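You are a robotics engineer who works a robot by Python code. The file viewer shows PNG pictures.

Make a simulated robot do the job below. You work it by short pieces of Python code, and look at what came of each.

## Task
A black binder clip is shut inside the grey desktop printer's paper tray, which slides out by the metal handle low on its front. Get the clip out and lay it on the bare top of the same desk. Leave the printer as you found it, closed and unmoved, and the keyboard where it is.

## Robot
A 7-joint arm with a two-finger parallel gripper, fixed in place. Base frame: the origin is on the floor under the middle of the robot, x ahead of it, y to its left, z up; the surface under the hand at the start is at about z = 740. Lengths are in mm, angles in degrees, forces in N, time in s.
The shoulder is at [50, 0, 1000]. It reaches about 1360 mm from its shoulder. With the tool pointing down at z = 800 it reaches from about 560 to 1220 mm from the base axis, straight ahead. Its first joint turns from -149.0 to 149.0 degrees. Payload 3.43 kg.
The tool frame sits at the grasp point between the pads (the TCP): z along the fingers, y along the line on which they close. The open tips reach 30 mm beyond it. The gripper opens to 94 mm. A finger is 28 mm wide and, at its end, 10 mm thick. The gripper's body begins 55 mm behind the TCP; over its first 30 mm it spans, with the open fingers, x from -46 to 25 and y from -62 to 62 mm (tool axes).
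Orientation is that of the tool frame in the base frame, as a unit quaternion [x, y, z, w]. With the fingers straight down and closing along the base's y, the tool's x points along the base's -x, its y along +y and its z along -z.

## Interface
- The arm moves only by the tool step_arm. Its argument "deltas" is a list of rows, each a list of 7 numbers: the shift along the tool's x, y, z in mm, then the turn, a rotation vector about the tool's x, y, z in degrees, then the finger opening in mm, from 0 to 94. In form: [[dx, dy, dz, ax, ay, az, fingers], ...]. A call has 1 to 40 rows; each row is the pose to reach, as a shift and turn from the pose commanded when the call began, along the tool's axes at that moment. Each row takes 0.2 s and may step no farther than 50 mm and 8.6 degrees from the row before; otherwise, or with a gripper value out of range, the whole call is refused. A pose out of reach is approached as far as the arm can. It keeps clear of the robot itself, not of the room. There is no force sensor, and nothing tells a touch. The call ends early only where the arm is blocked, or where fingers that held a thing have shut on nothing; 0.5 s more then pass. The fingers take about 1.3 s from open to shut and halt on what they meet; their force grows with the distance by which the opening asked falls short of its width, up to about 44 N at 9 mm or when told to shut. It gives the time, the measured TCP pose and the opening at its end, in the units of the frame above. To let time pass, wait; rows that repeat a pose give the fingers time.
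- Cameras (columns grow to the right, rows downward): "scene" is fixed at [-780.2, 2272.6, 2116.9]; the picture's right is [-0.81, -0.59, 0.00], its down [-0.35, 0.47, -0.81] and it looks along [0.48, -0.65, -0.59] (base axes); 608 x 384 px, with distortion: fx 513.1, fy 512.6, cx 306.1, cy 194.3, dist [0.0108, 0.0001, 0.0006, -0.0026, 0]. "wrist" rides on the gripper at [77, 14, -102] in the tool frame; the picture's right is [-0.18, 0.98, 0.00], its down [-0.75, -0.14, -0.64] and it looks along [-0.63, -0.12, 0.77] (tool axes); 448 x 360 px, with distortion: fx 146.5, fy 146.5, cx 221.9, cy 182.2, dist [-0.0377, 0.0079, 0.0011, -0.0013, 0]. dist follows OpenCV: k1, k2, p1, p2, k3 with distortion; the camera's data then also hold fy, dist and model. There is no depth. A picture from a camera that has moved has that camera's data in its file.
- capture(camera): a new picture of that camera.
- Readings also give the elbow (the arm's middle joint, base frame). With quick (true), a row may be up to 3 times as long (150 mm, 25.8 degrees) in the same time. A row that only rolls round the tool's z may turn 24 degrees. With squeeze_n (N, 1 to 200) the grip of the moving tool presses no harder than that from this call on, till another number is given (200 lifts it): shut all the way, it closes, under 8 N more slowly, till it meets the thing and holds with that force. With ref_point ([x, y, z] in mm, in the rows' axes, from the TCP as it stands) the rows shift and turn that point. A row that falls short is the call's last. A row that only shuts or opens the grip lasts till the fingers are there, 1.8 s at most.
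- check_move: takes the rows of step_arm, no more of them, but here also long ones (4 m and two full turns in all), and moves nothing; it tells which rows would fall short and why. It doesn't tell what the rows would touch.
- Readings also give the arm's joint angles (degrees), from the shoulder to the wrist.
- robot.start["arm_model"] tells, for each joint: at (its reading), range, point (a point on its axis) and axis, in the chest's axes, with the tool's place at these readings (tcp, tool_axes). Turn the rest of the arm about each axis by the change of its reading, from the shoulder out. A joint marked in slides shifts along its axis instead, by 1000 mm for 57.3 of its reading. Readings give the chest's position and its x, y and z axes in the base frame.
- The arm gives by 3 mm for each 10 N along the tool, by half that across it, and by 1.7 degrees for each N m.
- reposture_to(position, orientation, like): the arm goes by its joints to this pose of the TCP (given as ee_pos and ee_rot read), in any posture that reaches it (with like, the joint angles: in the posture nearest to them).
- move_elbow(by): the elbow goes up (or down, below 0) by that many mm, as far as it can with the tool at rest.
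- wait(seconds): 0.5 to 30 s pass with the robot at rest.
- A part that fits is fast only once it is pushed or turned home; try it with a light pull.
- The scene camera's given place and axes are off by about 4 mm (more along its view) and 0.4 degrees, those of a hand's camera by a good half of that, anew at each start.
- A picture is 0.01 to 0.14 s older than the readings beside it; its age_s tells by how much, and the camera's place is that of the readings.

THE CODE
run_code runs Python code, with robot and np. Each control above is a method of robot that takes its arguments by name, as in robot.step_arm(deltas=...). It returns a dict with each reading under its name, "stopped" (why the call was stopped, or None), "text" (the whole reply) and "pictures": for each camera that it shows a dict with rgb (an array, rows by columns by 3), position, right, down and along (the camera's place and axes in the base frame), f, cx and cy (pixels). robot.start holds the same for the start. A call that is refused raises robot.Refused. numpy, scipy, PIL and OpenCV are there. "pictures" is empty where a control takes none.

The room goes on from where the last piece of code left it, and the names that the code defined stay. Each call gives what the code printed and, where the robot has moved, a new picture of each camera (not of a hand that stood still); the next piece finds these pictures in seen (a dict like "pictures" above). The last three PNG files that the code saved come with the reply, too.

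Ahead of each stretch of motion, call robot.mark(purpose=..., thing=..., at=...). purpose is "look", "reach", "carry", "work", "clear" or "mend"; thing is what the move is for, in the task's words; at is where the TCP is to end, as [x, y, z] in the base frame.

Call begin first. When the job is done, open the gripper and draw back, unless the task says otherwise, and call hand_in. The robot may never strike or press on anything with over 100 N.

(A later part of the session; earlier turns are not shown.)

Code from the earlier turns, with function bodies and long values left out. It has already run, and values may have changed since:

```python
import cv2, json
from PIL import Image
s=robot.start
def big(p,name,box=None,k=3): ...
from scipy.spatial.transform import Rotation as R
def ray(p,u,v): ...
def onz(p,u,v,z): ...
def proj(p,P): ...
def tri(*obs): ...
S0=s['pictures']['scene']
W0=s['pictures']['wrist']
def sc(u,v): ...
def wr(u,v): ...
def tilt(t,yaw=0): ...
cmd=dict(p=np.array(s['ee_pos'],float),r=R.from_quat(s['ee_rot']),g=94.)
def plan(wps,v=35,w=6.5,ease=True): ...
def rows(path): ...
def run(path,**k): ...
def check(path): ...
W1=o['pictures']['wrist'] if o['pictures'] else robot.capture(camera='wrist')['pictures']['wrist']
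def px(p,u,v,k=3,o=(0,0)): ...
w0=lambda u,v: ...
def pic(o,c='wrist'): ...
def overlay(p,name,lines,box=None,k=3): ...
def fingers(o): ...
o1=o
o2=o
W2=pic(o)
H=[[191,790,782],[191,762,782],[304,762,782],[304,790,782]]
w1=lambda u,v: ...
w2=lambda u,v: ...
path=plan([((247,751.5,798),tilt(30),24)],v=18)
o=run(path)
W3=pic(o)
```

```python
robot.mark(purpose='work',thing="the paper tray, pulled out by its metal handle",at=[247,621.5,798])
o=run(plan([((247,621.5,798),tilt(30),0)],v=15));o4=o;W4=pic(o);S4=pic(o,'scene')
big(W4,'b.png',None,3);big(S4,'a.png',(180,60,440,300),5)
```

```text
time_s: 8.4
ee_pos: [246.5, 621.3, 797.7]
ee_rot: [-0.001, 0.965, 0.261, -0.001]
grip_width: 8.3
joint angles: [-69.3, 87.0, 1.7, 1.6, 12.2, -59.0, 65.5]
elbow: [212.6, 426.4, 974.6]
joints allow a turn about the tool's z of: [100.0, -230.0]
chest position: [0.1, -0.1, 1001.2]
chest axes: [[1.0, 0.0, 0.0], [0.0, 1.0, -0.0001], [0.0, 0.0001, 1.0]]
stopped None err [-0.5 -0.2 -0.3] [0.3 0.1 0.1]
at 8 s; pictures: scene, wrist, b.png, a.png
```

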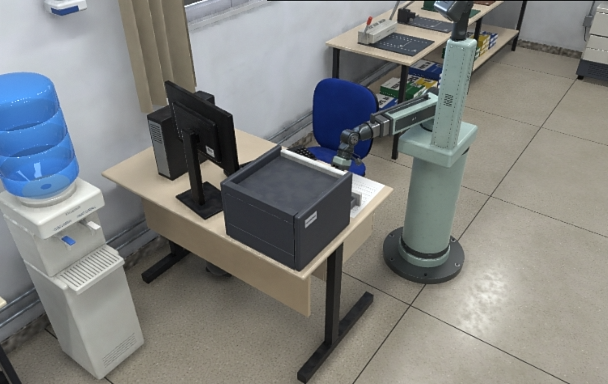

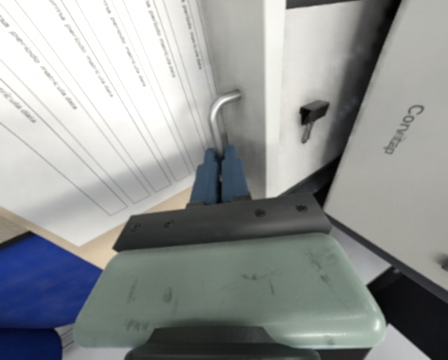

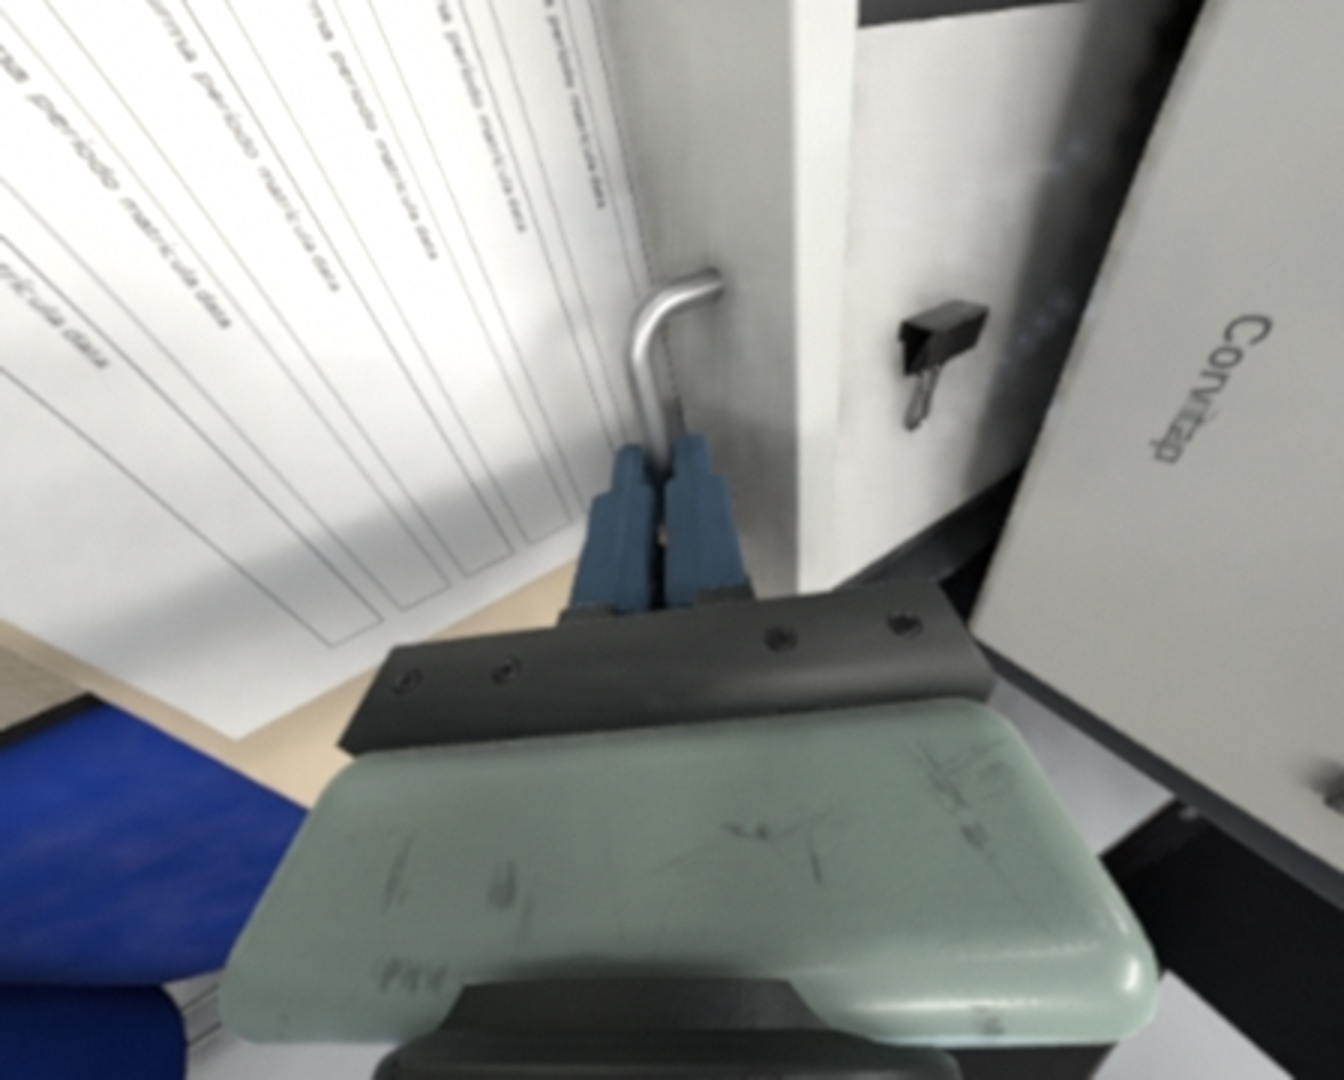

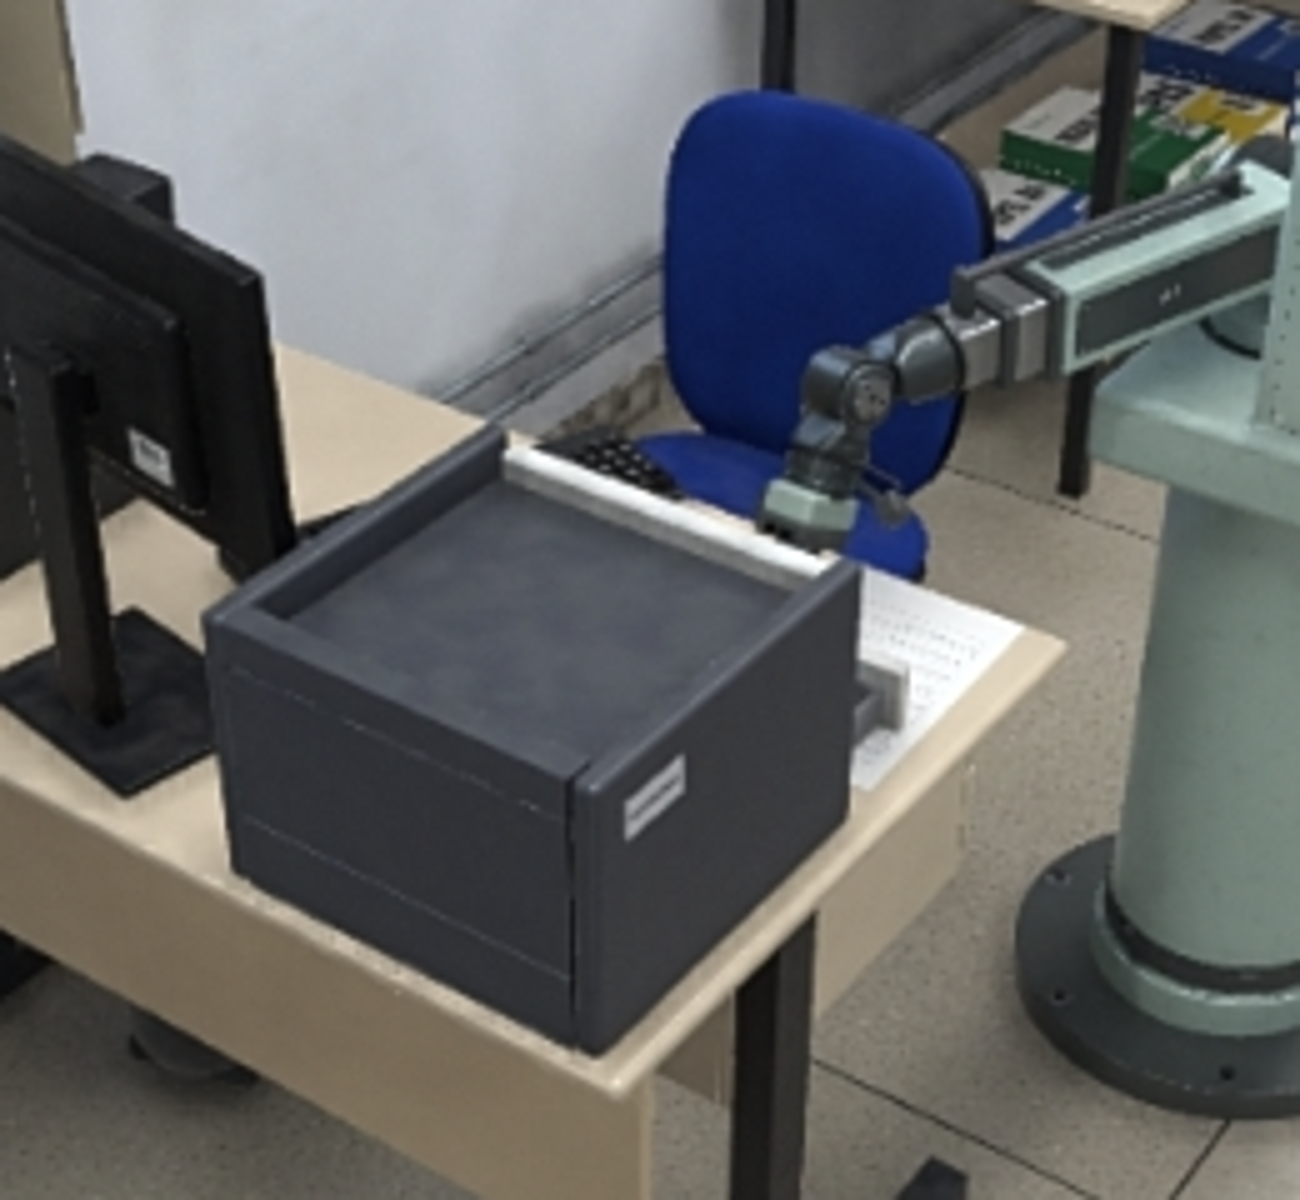

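```python
big(W4,'b.png',(280,85,350,155),14)
for z in (760,770,780,790):
    print(z,[onz(*px(W4,*q),z) for q in [(903,375),(977,347),(912,428),(858,28),(1078,2),(830,587),(1020,470)]], [onz(*px(W4,*q),z+15) for q in [(917,326),(988,309)]])
print('tray front top',onz(*px(W4,795,300),812),onz(*px(W4,846,300),812))
print('C',tri(w1(908,518),w2(1110,765),px(W4,1248,328)))
```

```text
760 [array([258.6, 776.2, 760. ]), array([262.5, 835.5, 760. ]), array([291.8, 790.4, 760. ]), array([142.4, 733.5, 760. ]), array([142.3, 847.9, 760. ]), array([377. , 735.4, 760. ]), array([384.3, 938.8, 760. ])] [array([230.1, 759.2, 775. ]), array([236., 809., 775.])]
770 [array([252. , 761.7, 770. ]), array([255.6, 816.7, 770. ]), array([282.7, 774.9, 770. ]), array([144.5, 722.3, 770. ]), array([144.4, 828.2, 770. ]), array([361.5, 724.1, 770. ]), array([368.3, 912.2, 770. ])] [array([225. , 744.4, 785. ]), array([230.4, 790. , 785. ])]
780 [array([245.3, 747.3, 780. ]), array([248.6, 797.8, 780. ]), array([273.6, 759.4, 780. ]), array([146.5, 711.1, 780. ]), array([146.4, 808.4, 780. ]), array([346. , 712.7, 780. ]), array([352.3, 885.6, 780. ])] [array([220. , 729.6, 795. ]), array([224.9, 771. , 795. ])]
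790 [array([238.7, 732.9, 790. ]), array([241.7, 779. , 790. ]), array([264.5, 743.9, 790. ]), array([148.6, 699.8, 790. ]), array([148.5, 788.6, 790. ]), array([330.5, 701.3, 790. ]), array([336.2, 859.1, 790. ])] [array([214.9, 714.8, 805. ]), array([219.3, 752. , 805. ])]
tray front top [193.9 659.4 812. ] [197.8 675.6 812. ]
C (array([228.5, 792.1, 858. ]), array([1.2, 1.9, 1.2]))
at 8 s; pictures: b.png
```

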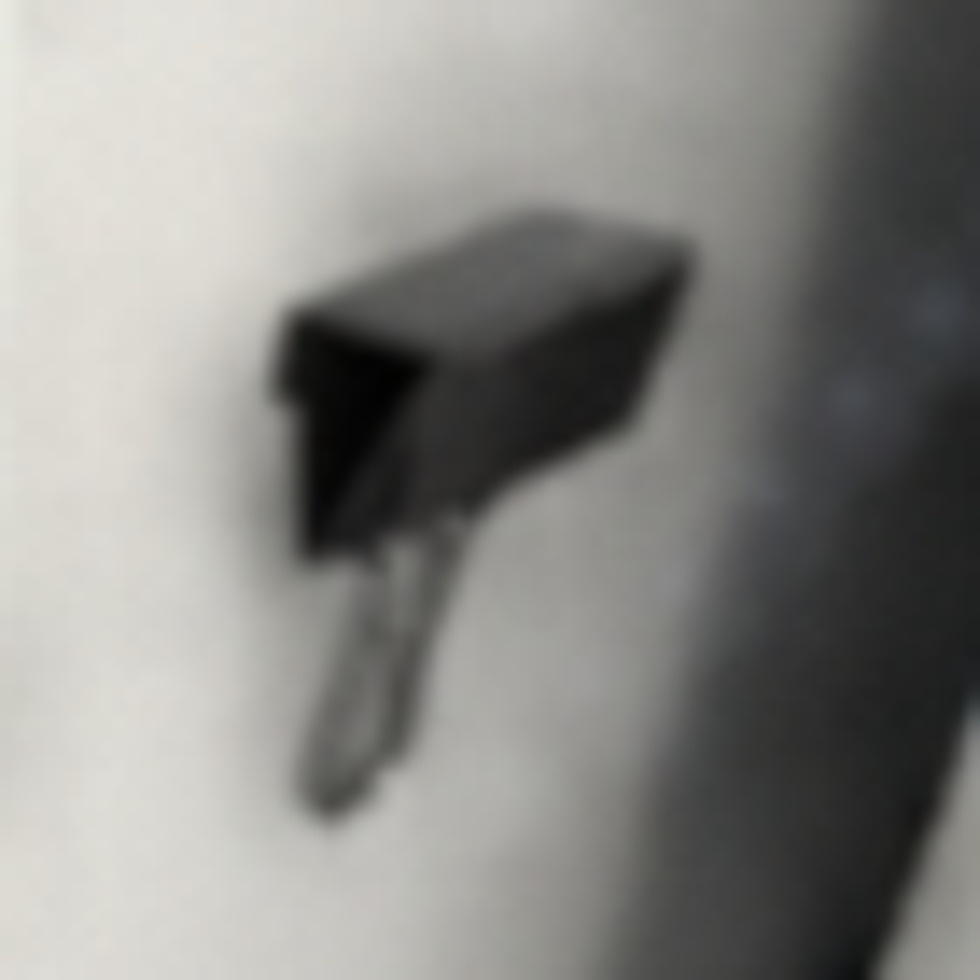

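```python
robot.mark(purpose='work',thing="the paper tray, pulled out by its metal handle",at=[247,566,798])
o=run(plan([((247,566,798),tilt(30),0)],v=11));o5=o;W5=pic(o);S5=pic(o,'scene')
big(W5,'b.png',None,3)
print(proj(W5,[228.5,792.1,858])*3+1)
```

```text
time_s: 10.3
ee_pos: [247.1, 568.3, 799.0]
ee_rot: [-0.001, 0.965, 0.261, -0.002]
grip_width: 8.3
joint angles: [-67.1, 86.7, 0.3, 0.2, 13.4, -59.3, 63.0]
elbow: [211.1, 372.1, 977.6]
joints allow a turn about the tool's z of: [0.0, 0.0]
chest position: [0.0, -0.1, 1001.2]
chest axes: [[1.0, 0.0, 0.0001], [0.0, 1.0, -0.0001], [-0.0001, 0.0001, 1.0]]
stopped None err [0.1 2.3 1. ] [0.3 0.2 0.2]
[[1327.7  276.2]]
at 10 s; pictures: scene, wrist, b.png
```

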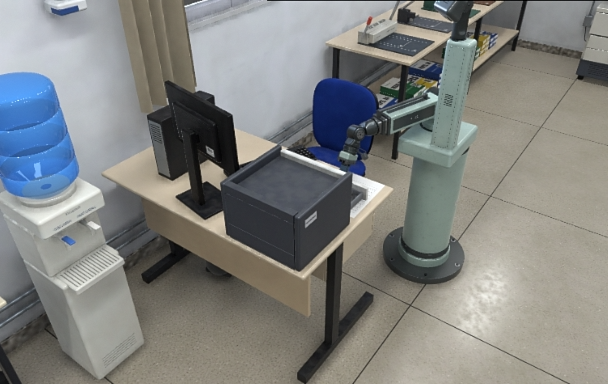

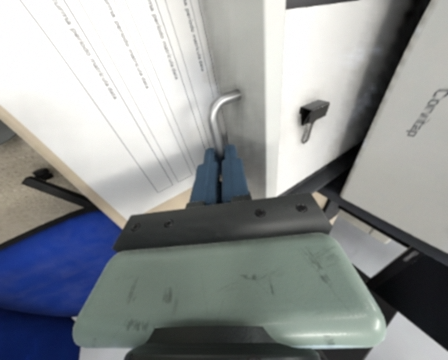

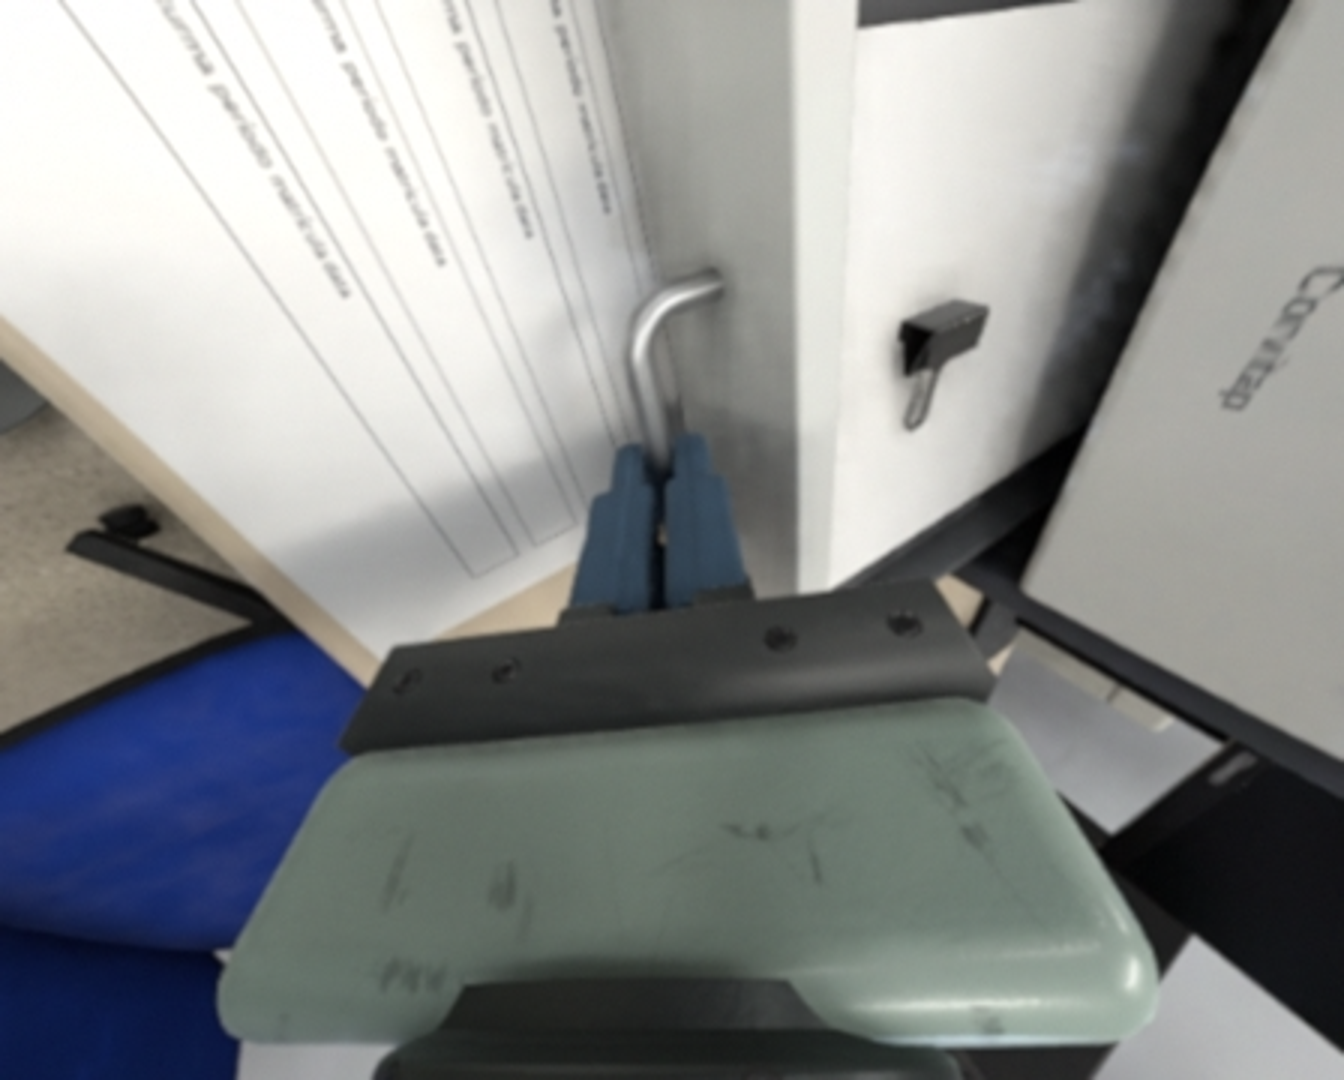

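```python
r=R.from_quat(o5['ee_rot'])
for q in [(1160,980),(220,1000),(1010,720),(340,775),(932,578),(997,685),(392,648),(340,745)]:
    oo,d=ray(*px(W5,*q)); oo=r.inv().apply(oo-o5['ee_pos']);d=r.inv().apply(d)
    print(q,[oo+d*(x-oo[0])/d[0] for x in (25,18)])
p0=cmd['p'].copy()
g0=cmd['g'];cmd['g']=24
pa=plan([((247,560,824),tilt(25),24),((245,580,872),tilt(20),45),((240,650,888),tilt(13),72),((237,695,868),tilt(10),76)],v=28)
path=[(p0,tilt(30),24)]+pa
for p,r,g in path: print(p,p+r.apply([0,g/2+10,30]),round(g))
check(path)
```

```text
(1160, 980) [array([ 25. ,  42.2, -97.2]), array([ 18. ,  46. , -96.7])]
(220, 1000) [array([ 25. , -42.1, -97.3]), array([ 18. , -49.5, -96.8])]
(1010, 720) [array([ 25.,  43., -76.]), array([ 18. ,  47. , -72.7])]
(340, 775) [array([ 25. , -42.4, -75.4]), array([ 18. , -49.8, -72. ])]
(932, 578) [array([ 25. ,  44.5, -53.1]), array([ 18. ,  48.6, -46.7])]
(997, 685) [array([ 25. ,  44. , -71.6]), array([ 18. ,  48.1, -67.7])]
(392, 648) [array([ 25. , -45.9, -53.4]), array([ 18. , -53.8, -47.1])]
(340, 745) [array([ 25. , -45.2, -71. ]), array([ 18., -53., -67.])]
[247. 566. 798.] [247.  600.1 783. ] 24
[247.  562.8 806.4] [247.  596.5 790.5] 24
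[247.  560.  824.1] [247.  592.6 806.3] 24
[246.4 565.9 850.2] [246.4 602.3 832.9] 34
[245.2 578.3 870.7] [245.2 618.6 853.6] 44
[243.7 596.3 879.3] [243.7 640.2 862. ] 53
[241.9 622.1 885.4] [241.9 669.7 867.5] 62
[240.1 648.2 888. ] [240.1 699.5 869.2] 71
[238.6 670.8 883. ] [238.6 722.8 863.1] 74
[237.5 687.4 873.4] [237.5 739.7 852.7] 75
[237. 695. 868.] [237.  747.5 846.8] 76
every row is in reach
at 10 s; pictures: scene, wrist
```

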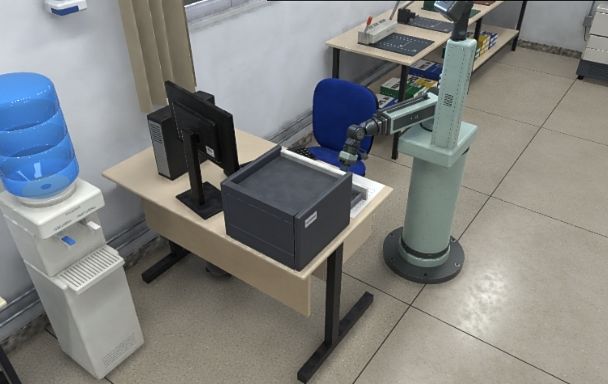

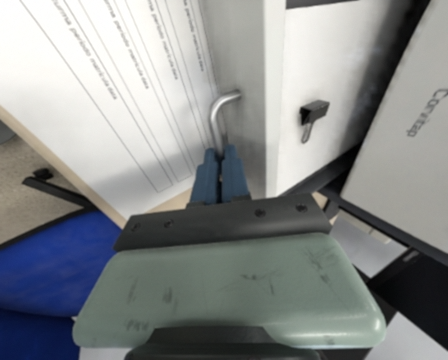

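```python
robot.mark(purpose='clear',thing="the paper tray's metal handle",at=[247,566,798])
o=run([(p0,tilt(30),24)])
path=plan([((247,560,824),tilt(25),24),((245,580,870),tilt(19),45),((240,655,882),tilt(8),72),((237,712,858),tilt(0),76)],v=28)
robot.mark(purpose='reach',thing="the black binder clip",at=[237,712,858])
o=run(path);o6=o;W6=pic(o)
big(W6,'b.png',None,3);big(W6,'a.png',(170,90,290,210),9)
```

```text
time_s: 11.3
ee_pos: [247.2, 566.0, 798.4]
ee_rot: [-0.001, 0.966, 0.257, 0.0]
grip_width: 23.7
joint angles: [-67.1, 86.8, 0.3, 0.2, 12.9, -59.6, 63.2]
elbow: [208.3, 373.0, 977.2]
joints allow a turn about the tool's z of: [0.0, 0.0]
chest position: [0.1, -0.2, 1001.2]
chest axes: [[1.0, 0.0, 0.0], [0.0, 1.0, 0.0], [0.0, 0.0, 1.0]]
stopped None err [0.2 0.  0.4] [-0.2 -0.   0.1]
time_s: 13.7
ee_pos: [235.5, 711.5, 857.6]
ee_rot: [0.0, 1.0, -0.002, -0.001]
grip_width: 76.0
joint angles: [-75.4, 94.5, 6.9, 6.8, 0.0, -94.7, 75.4]
elbow: [212.4, 614.7, 1046.3]
joints allow a turn about the tool's z of: [90.0, -240.0]
chest position: [0.1, -0.2, 1001.2]
chest axes: [[1.0, 0.0, 0.0], [0.0, 1.0, 0.0], [0.0, 0.0, 1.0]]
stopped None err [-1.5 -0.5 -0.4] [-0.2  0.1 -0. ]
at 14 s; pictures: scene, wrist, b.png, a.png
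```

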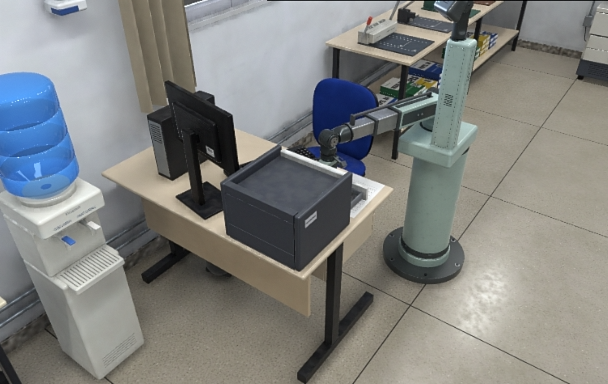

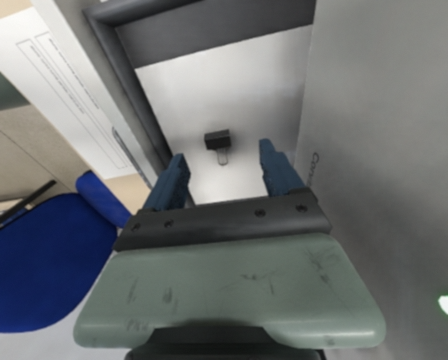

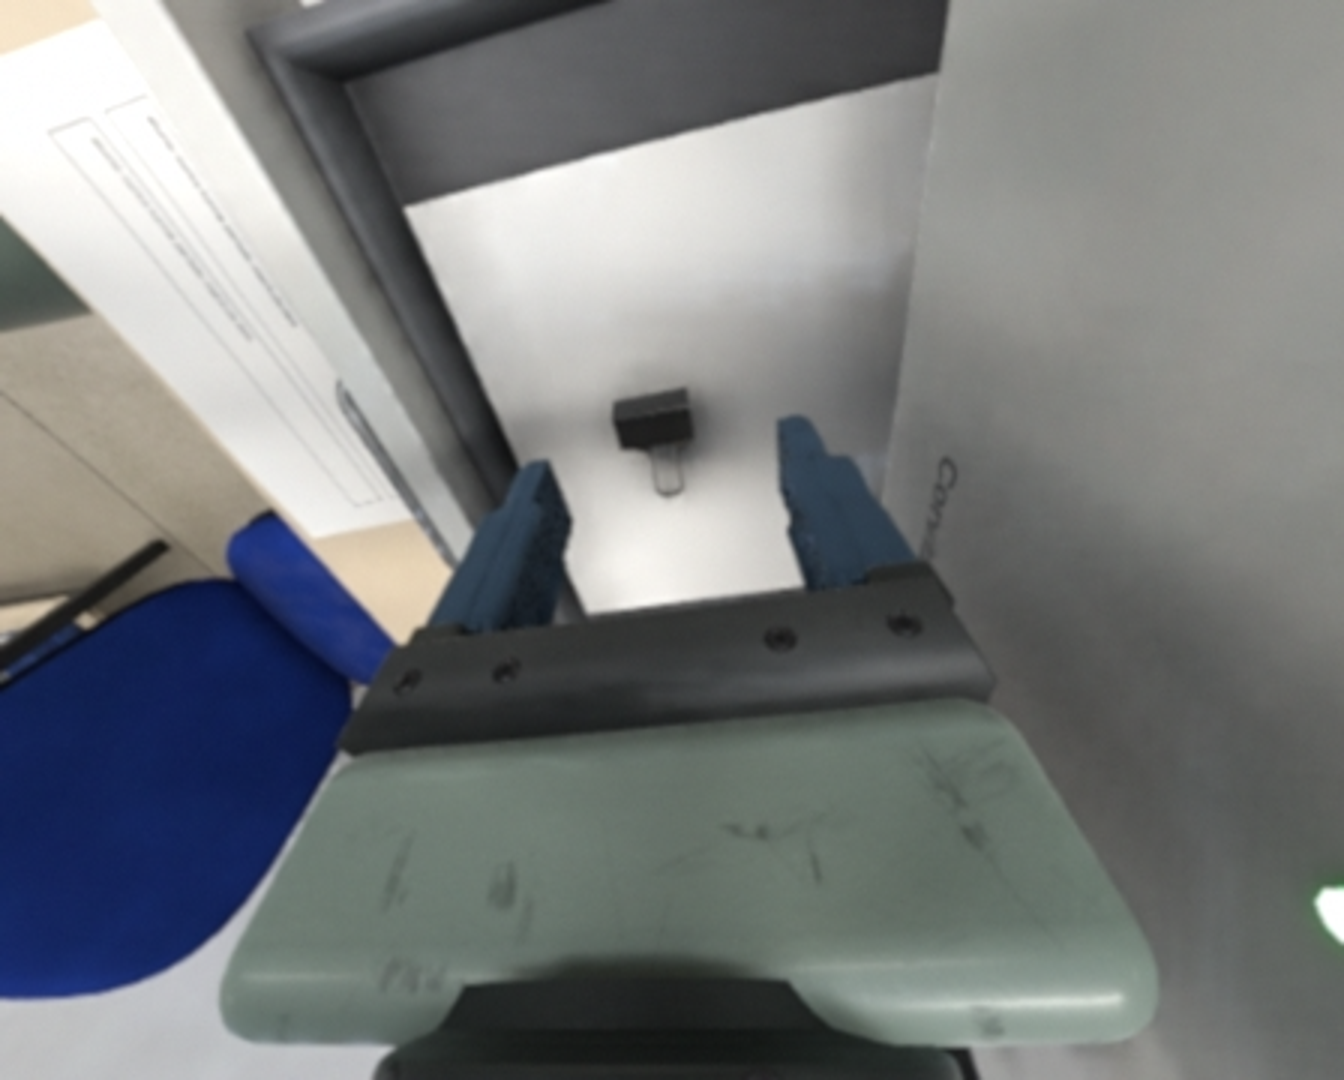

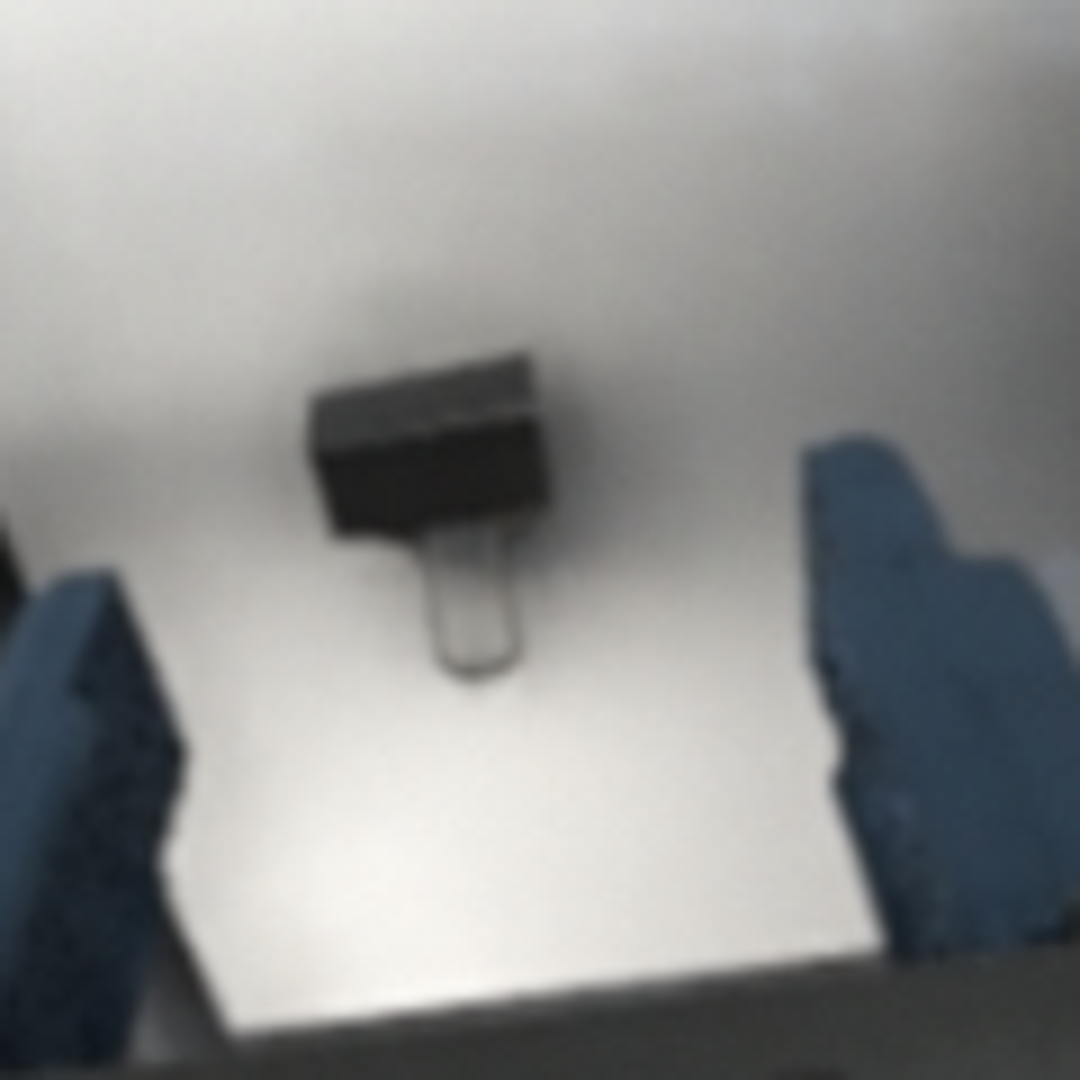

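```python
w5=lambda u,v: px(W5,u,v,14,(280,85)); w6=lambda u,v: px(W6,u,v,9,(170,90))
for n,a,b in [('spine bot near',(288,315),(312,398)),('spine bot far',(540,207),(528,352)),('spine top near',(445,360),(312,452)),('spine top far',(697,245),(536,405)),('mouth near',(305,560),(335,538)),('mouth far',(632,428),(552,502)),('wire',(328,815),(478,675))]:
    print(n,tri(w5(*a),w6(*b)))
for z in (775,780,785):
    print(z,onz(*px(W6,404,207),z),onz(*px(W6,938,72),z),onz(*px(W6,587,613),z),onz(*px(W6,803,586),z))
print('tray front',onz(*px(W6,100,10),812),onz(*px(W6,165,10),812),'desk edge',onz(*px(W6,100,322),740),onz(*px(W6,393,643),740),'paper',onz(*px(W6,315,538),740))
# top-down maps at desk height
def topdown(p,z=740,x=(0,900),y=(350,1000)):
    X,Y=np.meshgrid(np.arange(*x),np.arange(y[1],y[0],-1))
    P=np.c_[X.ravel(),Y.ravel(),np.full(X.size,z)]
    uv=proj(p,P).astype(np.float32); uv[((P-p['position'])@p['along'])<20]=-5
    a=cv2.remap(p['rgb'],uv[:,0].reshape(X.shape),uv[:,1].reshape(X.shape),cv2.INTER_CUBIC)
    for gx in range(x[0],x[1],100): a[:,gx-x[0]]=(255,0,0); cv2.putText(a,str(gx),(gx-x[0]+2,12),0,.4,(255,0,0))
    for gy in range(400,y[1],100): a[y[1]-gy]=(255,0,0); cv2.putText(a,str(gy),(2,y[1]-gy-2),0,.4,(255,0,0))
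    return a
Image.fromarray(np.vstack([np.hstack([topdown(S0),topdown(W0)]),np.hstack([topdown(W1),topdown(W5)])])).save('a.png')
big(S0,'b.png',(225,125,345,185),12)
```

```text
spine bot near (array([225. , 691.9, 775.7]), array([0., 0.]))
spine bot far (array([223.9, 723.1, 776.6]), array([0.1, 0.1]))
spine top near (array([227.1, 692.7, 789.5]), array([0.1, 0.1]))
spine top far (array([226. , 723.4, 790.4]), array([0., 0.]))
mouth near (array([244.1, 690.8, 781.1]), array([0.2, 0.2]))
mouth far (array([240.9, 723.4, 788.5]), array([0.1, 0.1]))
wire (array([275. , 706.7, 776.6]), array([0.3, 0.3]))
775 [145.9 639.8 775. ] [145.2 810.8 775. ] [351.9 640.7 775. ] [352.3 772.6 775. ]
780 [146.3 642.2 780. ] [145.6 808.5 780. ] [346.6 643.1 780. ] [347.1 771.4 780. ]
785 [146.6 644.6 785. ] [146.  806.2 785. ] [341.4 645.5 785. ] [341.8 770.2 785. ]
tray front [105.1 611.5 812. ] [107.3 625.2 812. ] desk edge [153.8 458.8 740. ] [395.5 459.1 740. ] paper [287.8 470.9 740. ]
at 14 s; pictures: a.png, b.png
```

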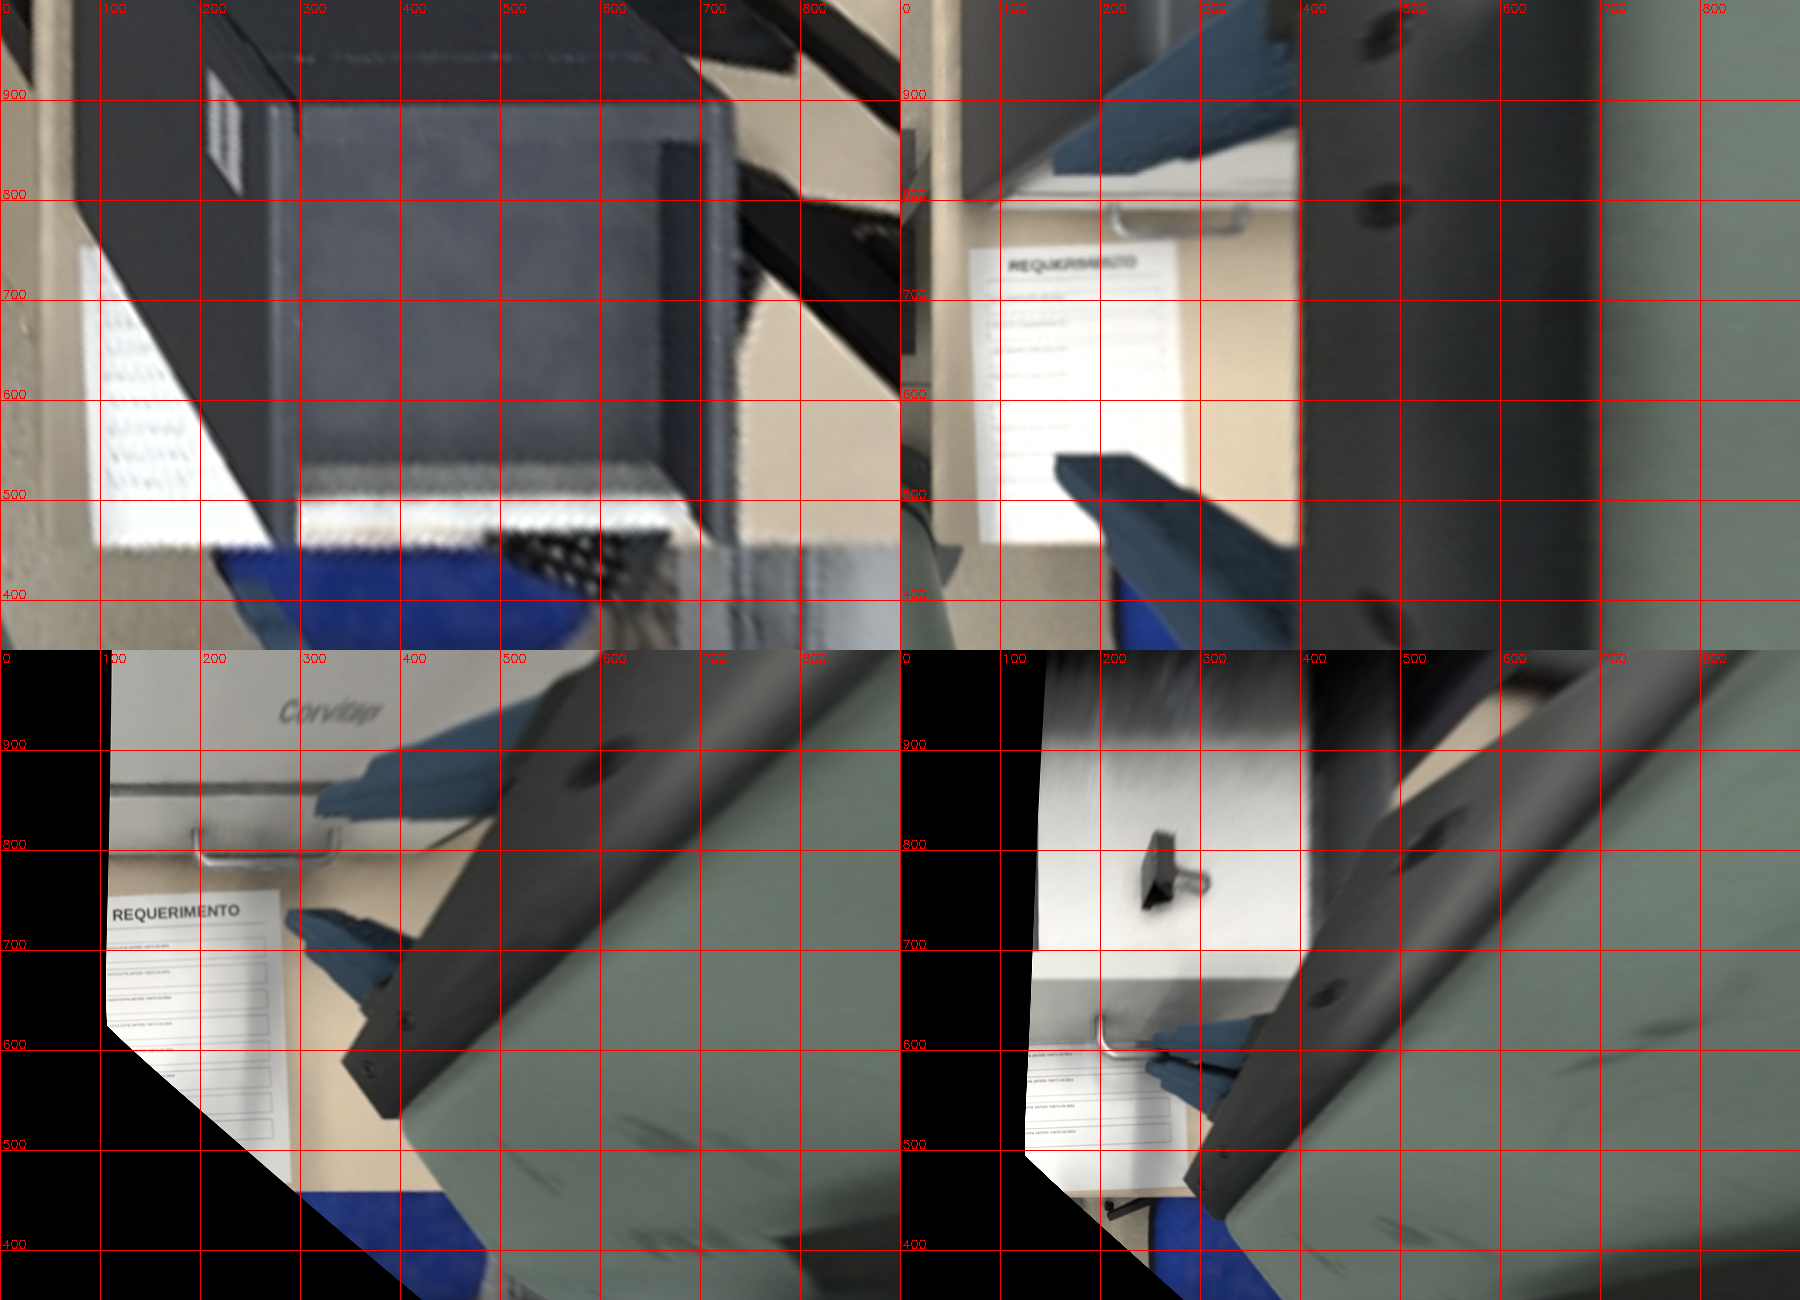

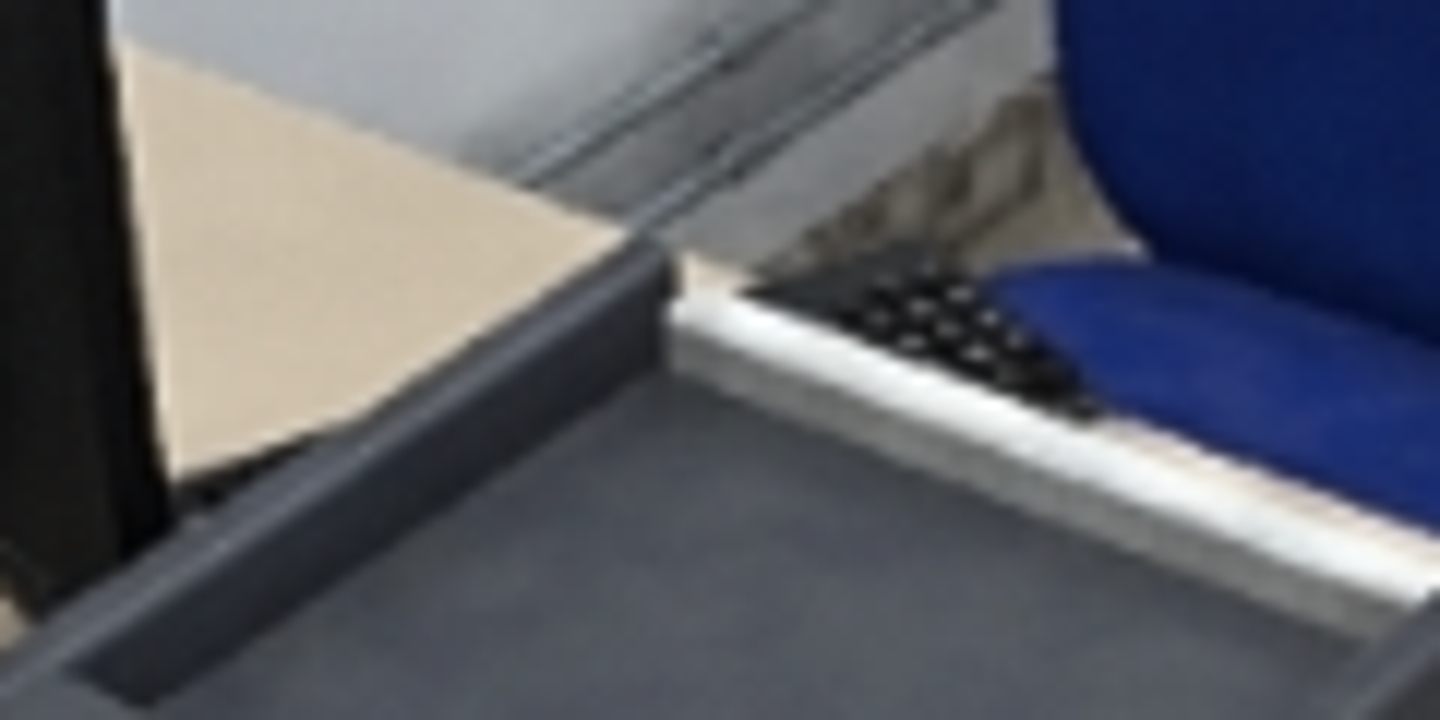

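```python
robot.mark(purpose='reach',thing="the black binder clip",at=[234,707.5,808])
path=plan([((234,707.5,808),tilt(0,1.5),52)],v=18)
path.append((path[-1][0],path[-1][1],0))
o=run(path,squeeze_n=20);o7=o;W7=pic(o)
overlay(W7,'a.png',fingers(o),(160,100,280,220),9)
```

```text
time_s: 16.8
ee_pos: [233.7, 704.9, 809.7]
ee_rot: [-0.011, 1.0, -0.002, 0.0]
grip_width: 31.0
joint angles: [-75.4, 90.7, 6.6, 6.5, 0.0, -91.0, 74.1]
elbow: [207.6, 608.9, 1009.0]
joints allow a turn about the tool's z of: [90.0, -240.0]
chest position: [0.1, -0.2, 1001.2]
chest axes: [[1.0, 0.0, 0.0], [0.0, 1.0, 0.0], [0.0, 0.0, 1.0]]
stopped None err [-0.3 -2.6  1.7] [-0.2 -0.  -0.2]
at 17 s; pictures: scene, wrist, a.png
```

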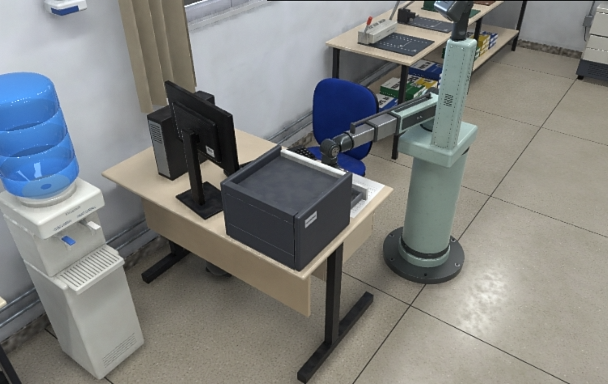

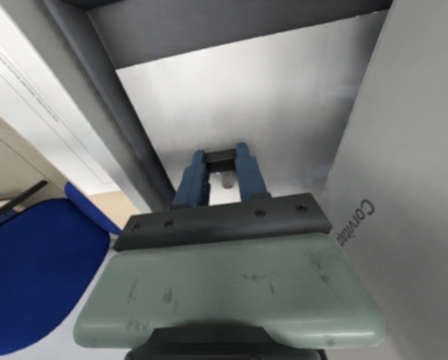

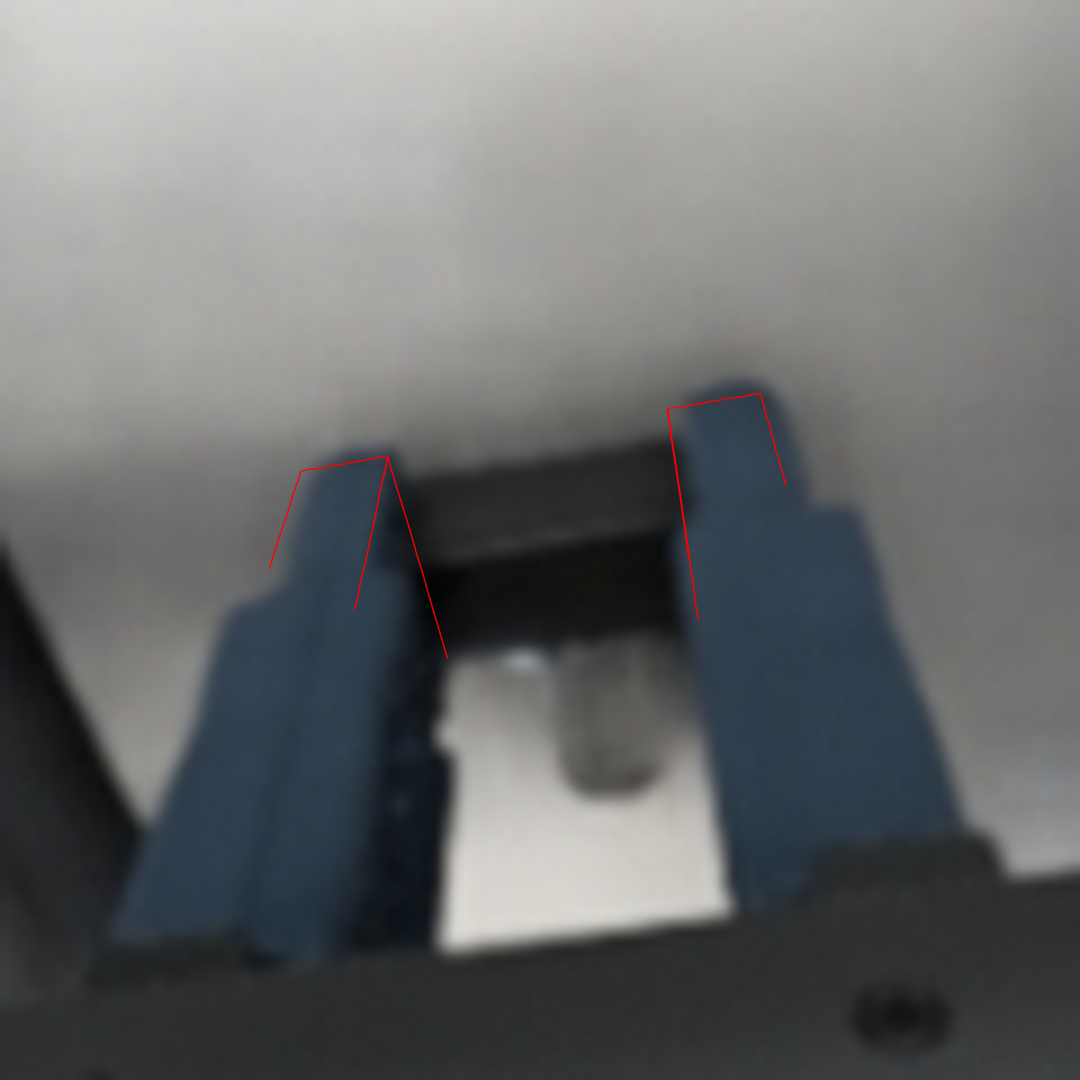

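```python
robot.mark(purpose='carry',thing="the black binder clip",at=[365,532,815])
path=plan([((236,704,860),tilt(0,1.5),0),((265,660,885),tilt(0,1),0),((335,565,880),tilt(0),0),((362,535,850),tilt(0),0),((365,532,815),tilt(0),0)],v=30)
o=run(path);o8=o;W8=pic(o);S8=pic(o,'scene')
overlay(W8,'b.png',[[[355,516,740],[407,516,740],[407,548,740],[355,548,740],[355,516,740]]]);big(S8,'a.png',(260,100,400,230),8)
```

```text
time_s: 19.9
ee_pos: [364.0, 531.6, 813.5]
ee_rot: [0.003, 1.0, 0.002, 0.001]
grip_width: 31.0
joint angles: [-59.4, 91.4, 3.4, 3.3, 0.0, -91.1, 59.5]
elbow: [314.5, 445.3, 1013.6]
joints allow a turn about the tool's z of: [110.0, -230.0]
chest position: [0.1, -0.2, 1001.2]
chest axes: [[1.0, 0.0, 0.0], [0.0, 1.0, 0.0], [0.0, 0.0, 1.0]]
stopped None err [-1.  -0.4 -1.5] [ 0.2 -0.1 -0.3]
at 20 s; pictures: scene, wrist, b.png, a.png
```

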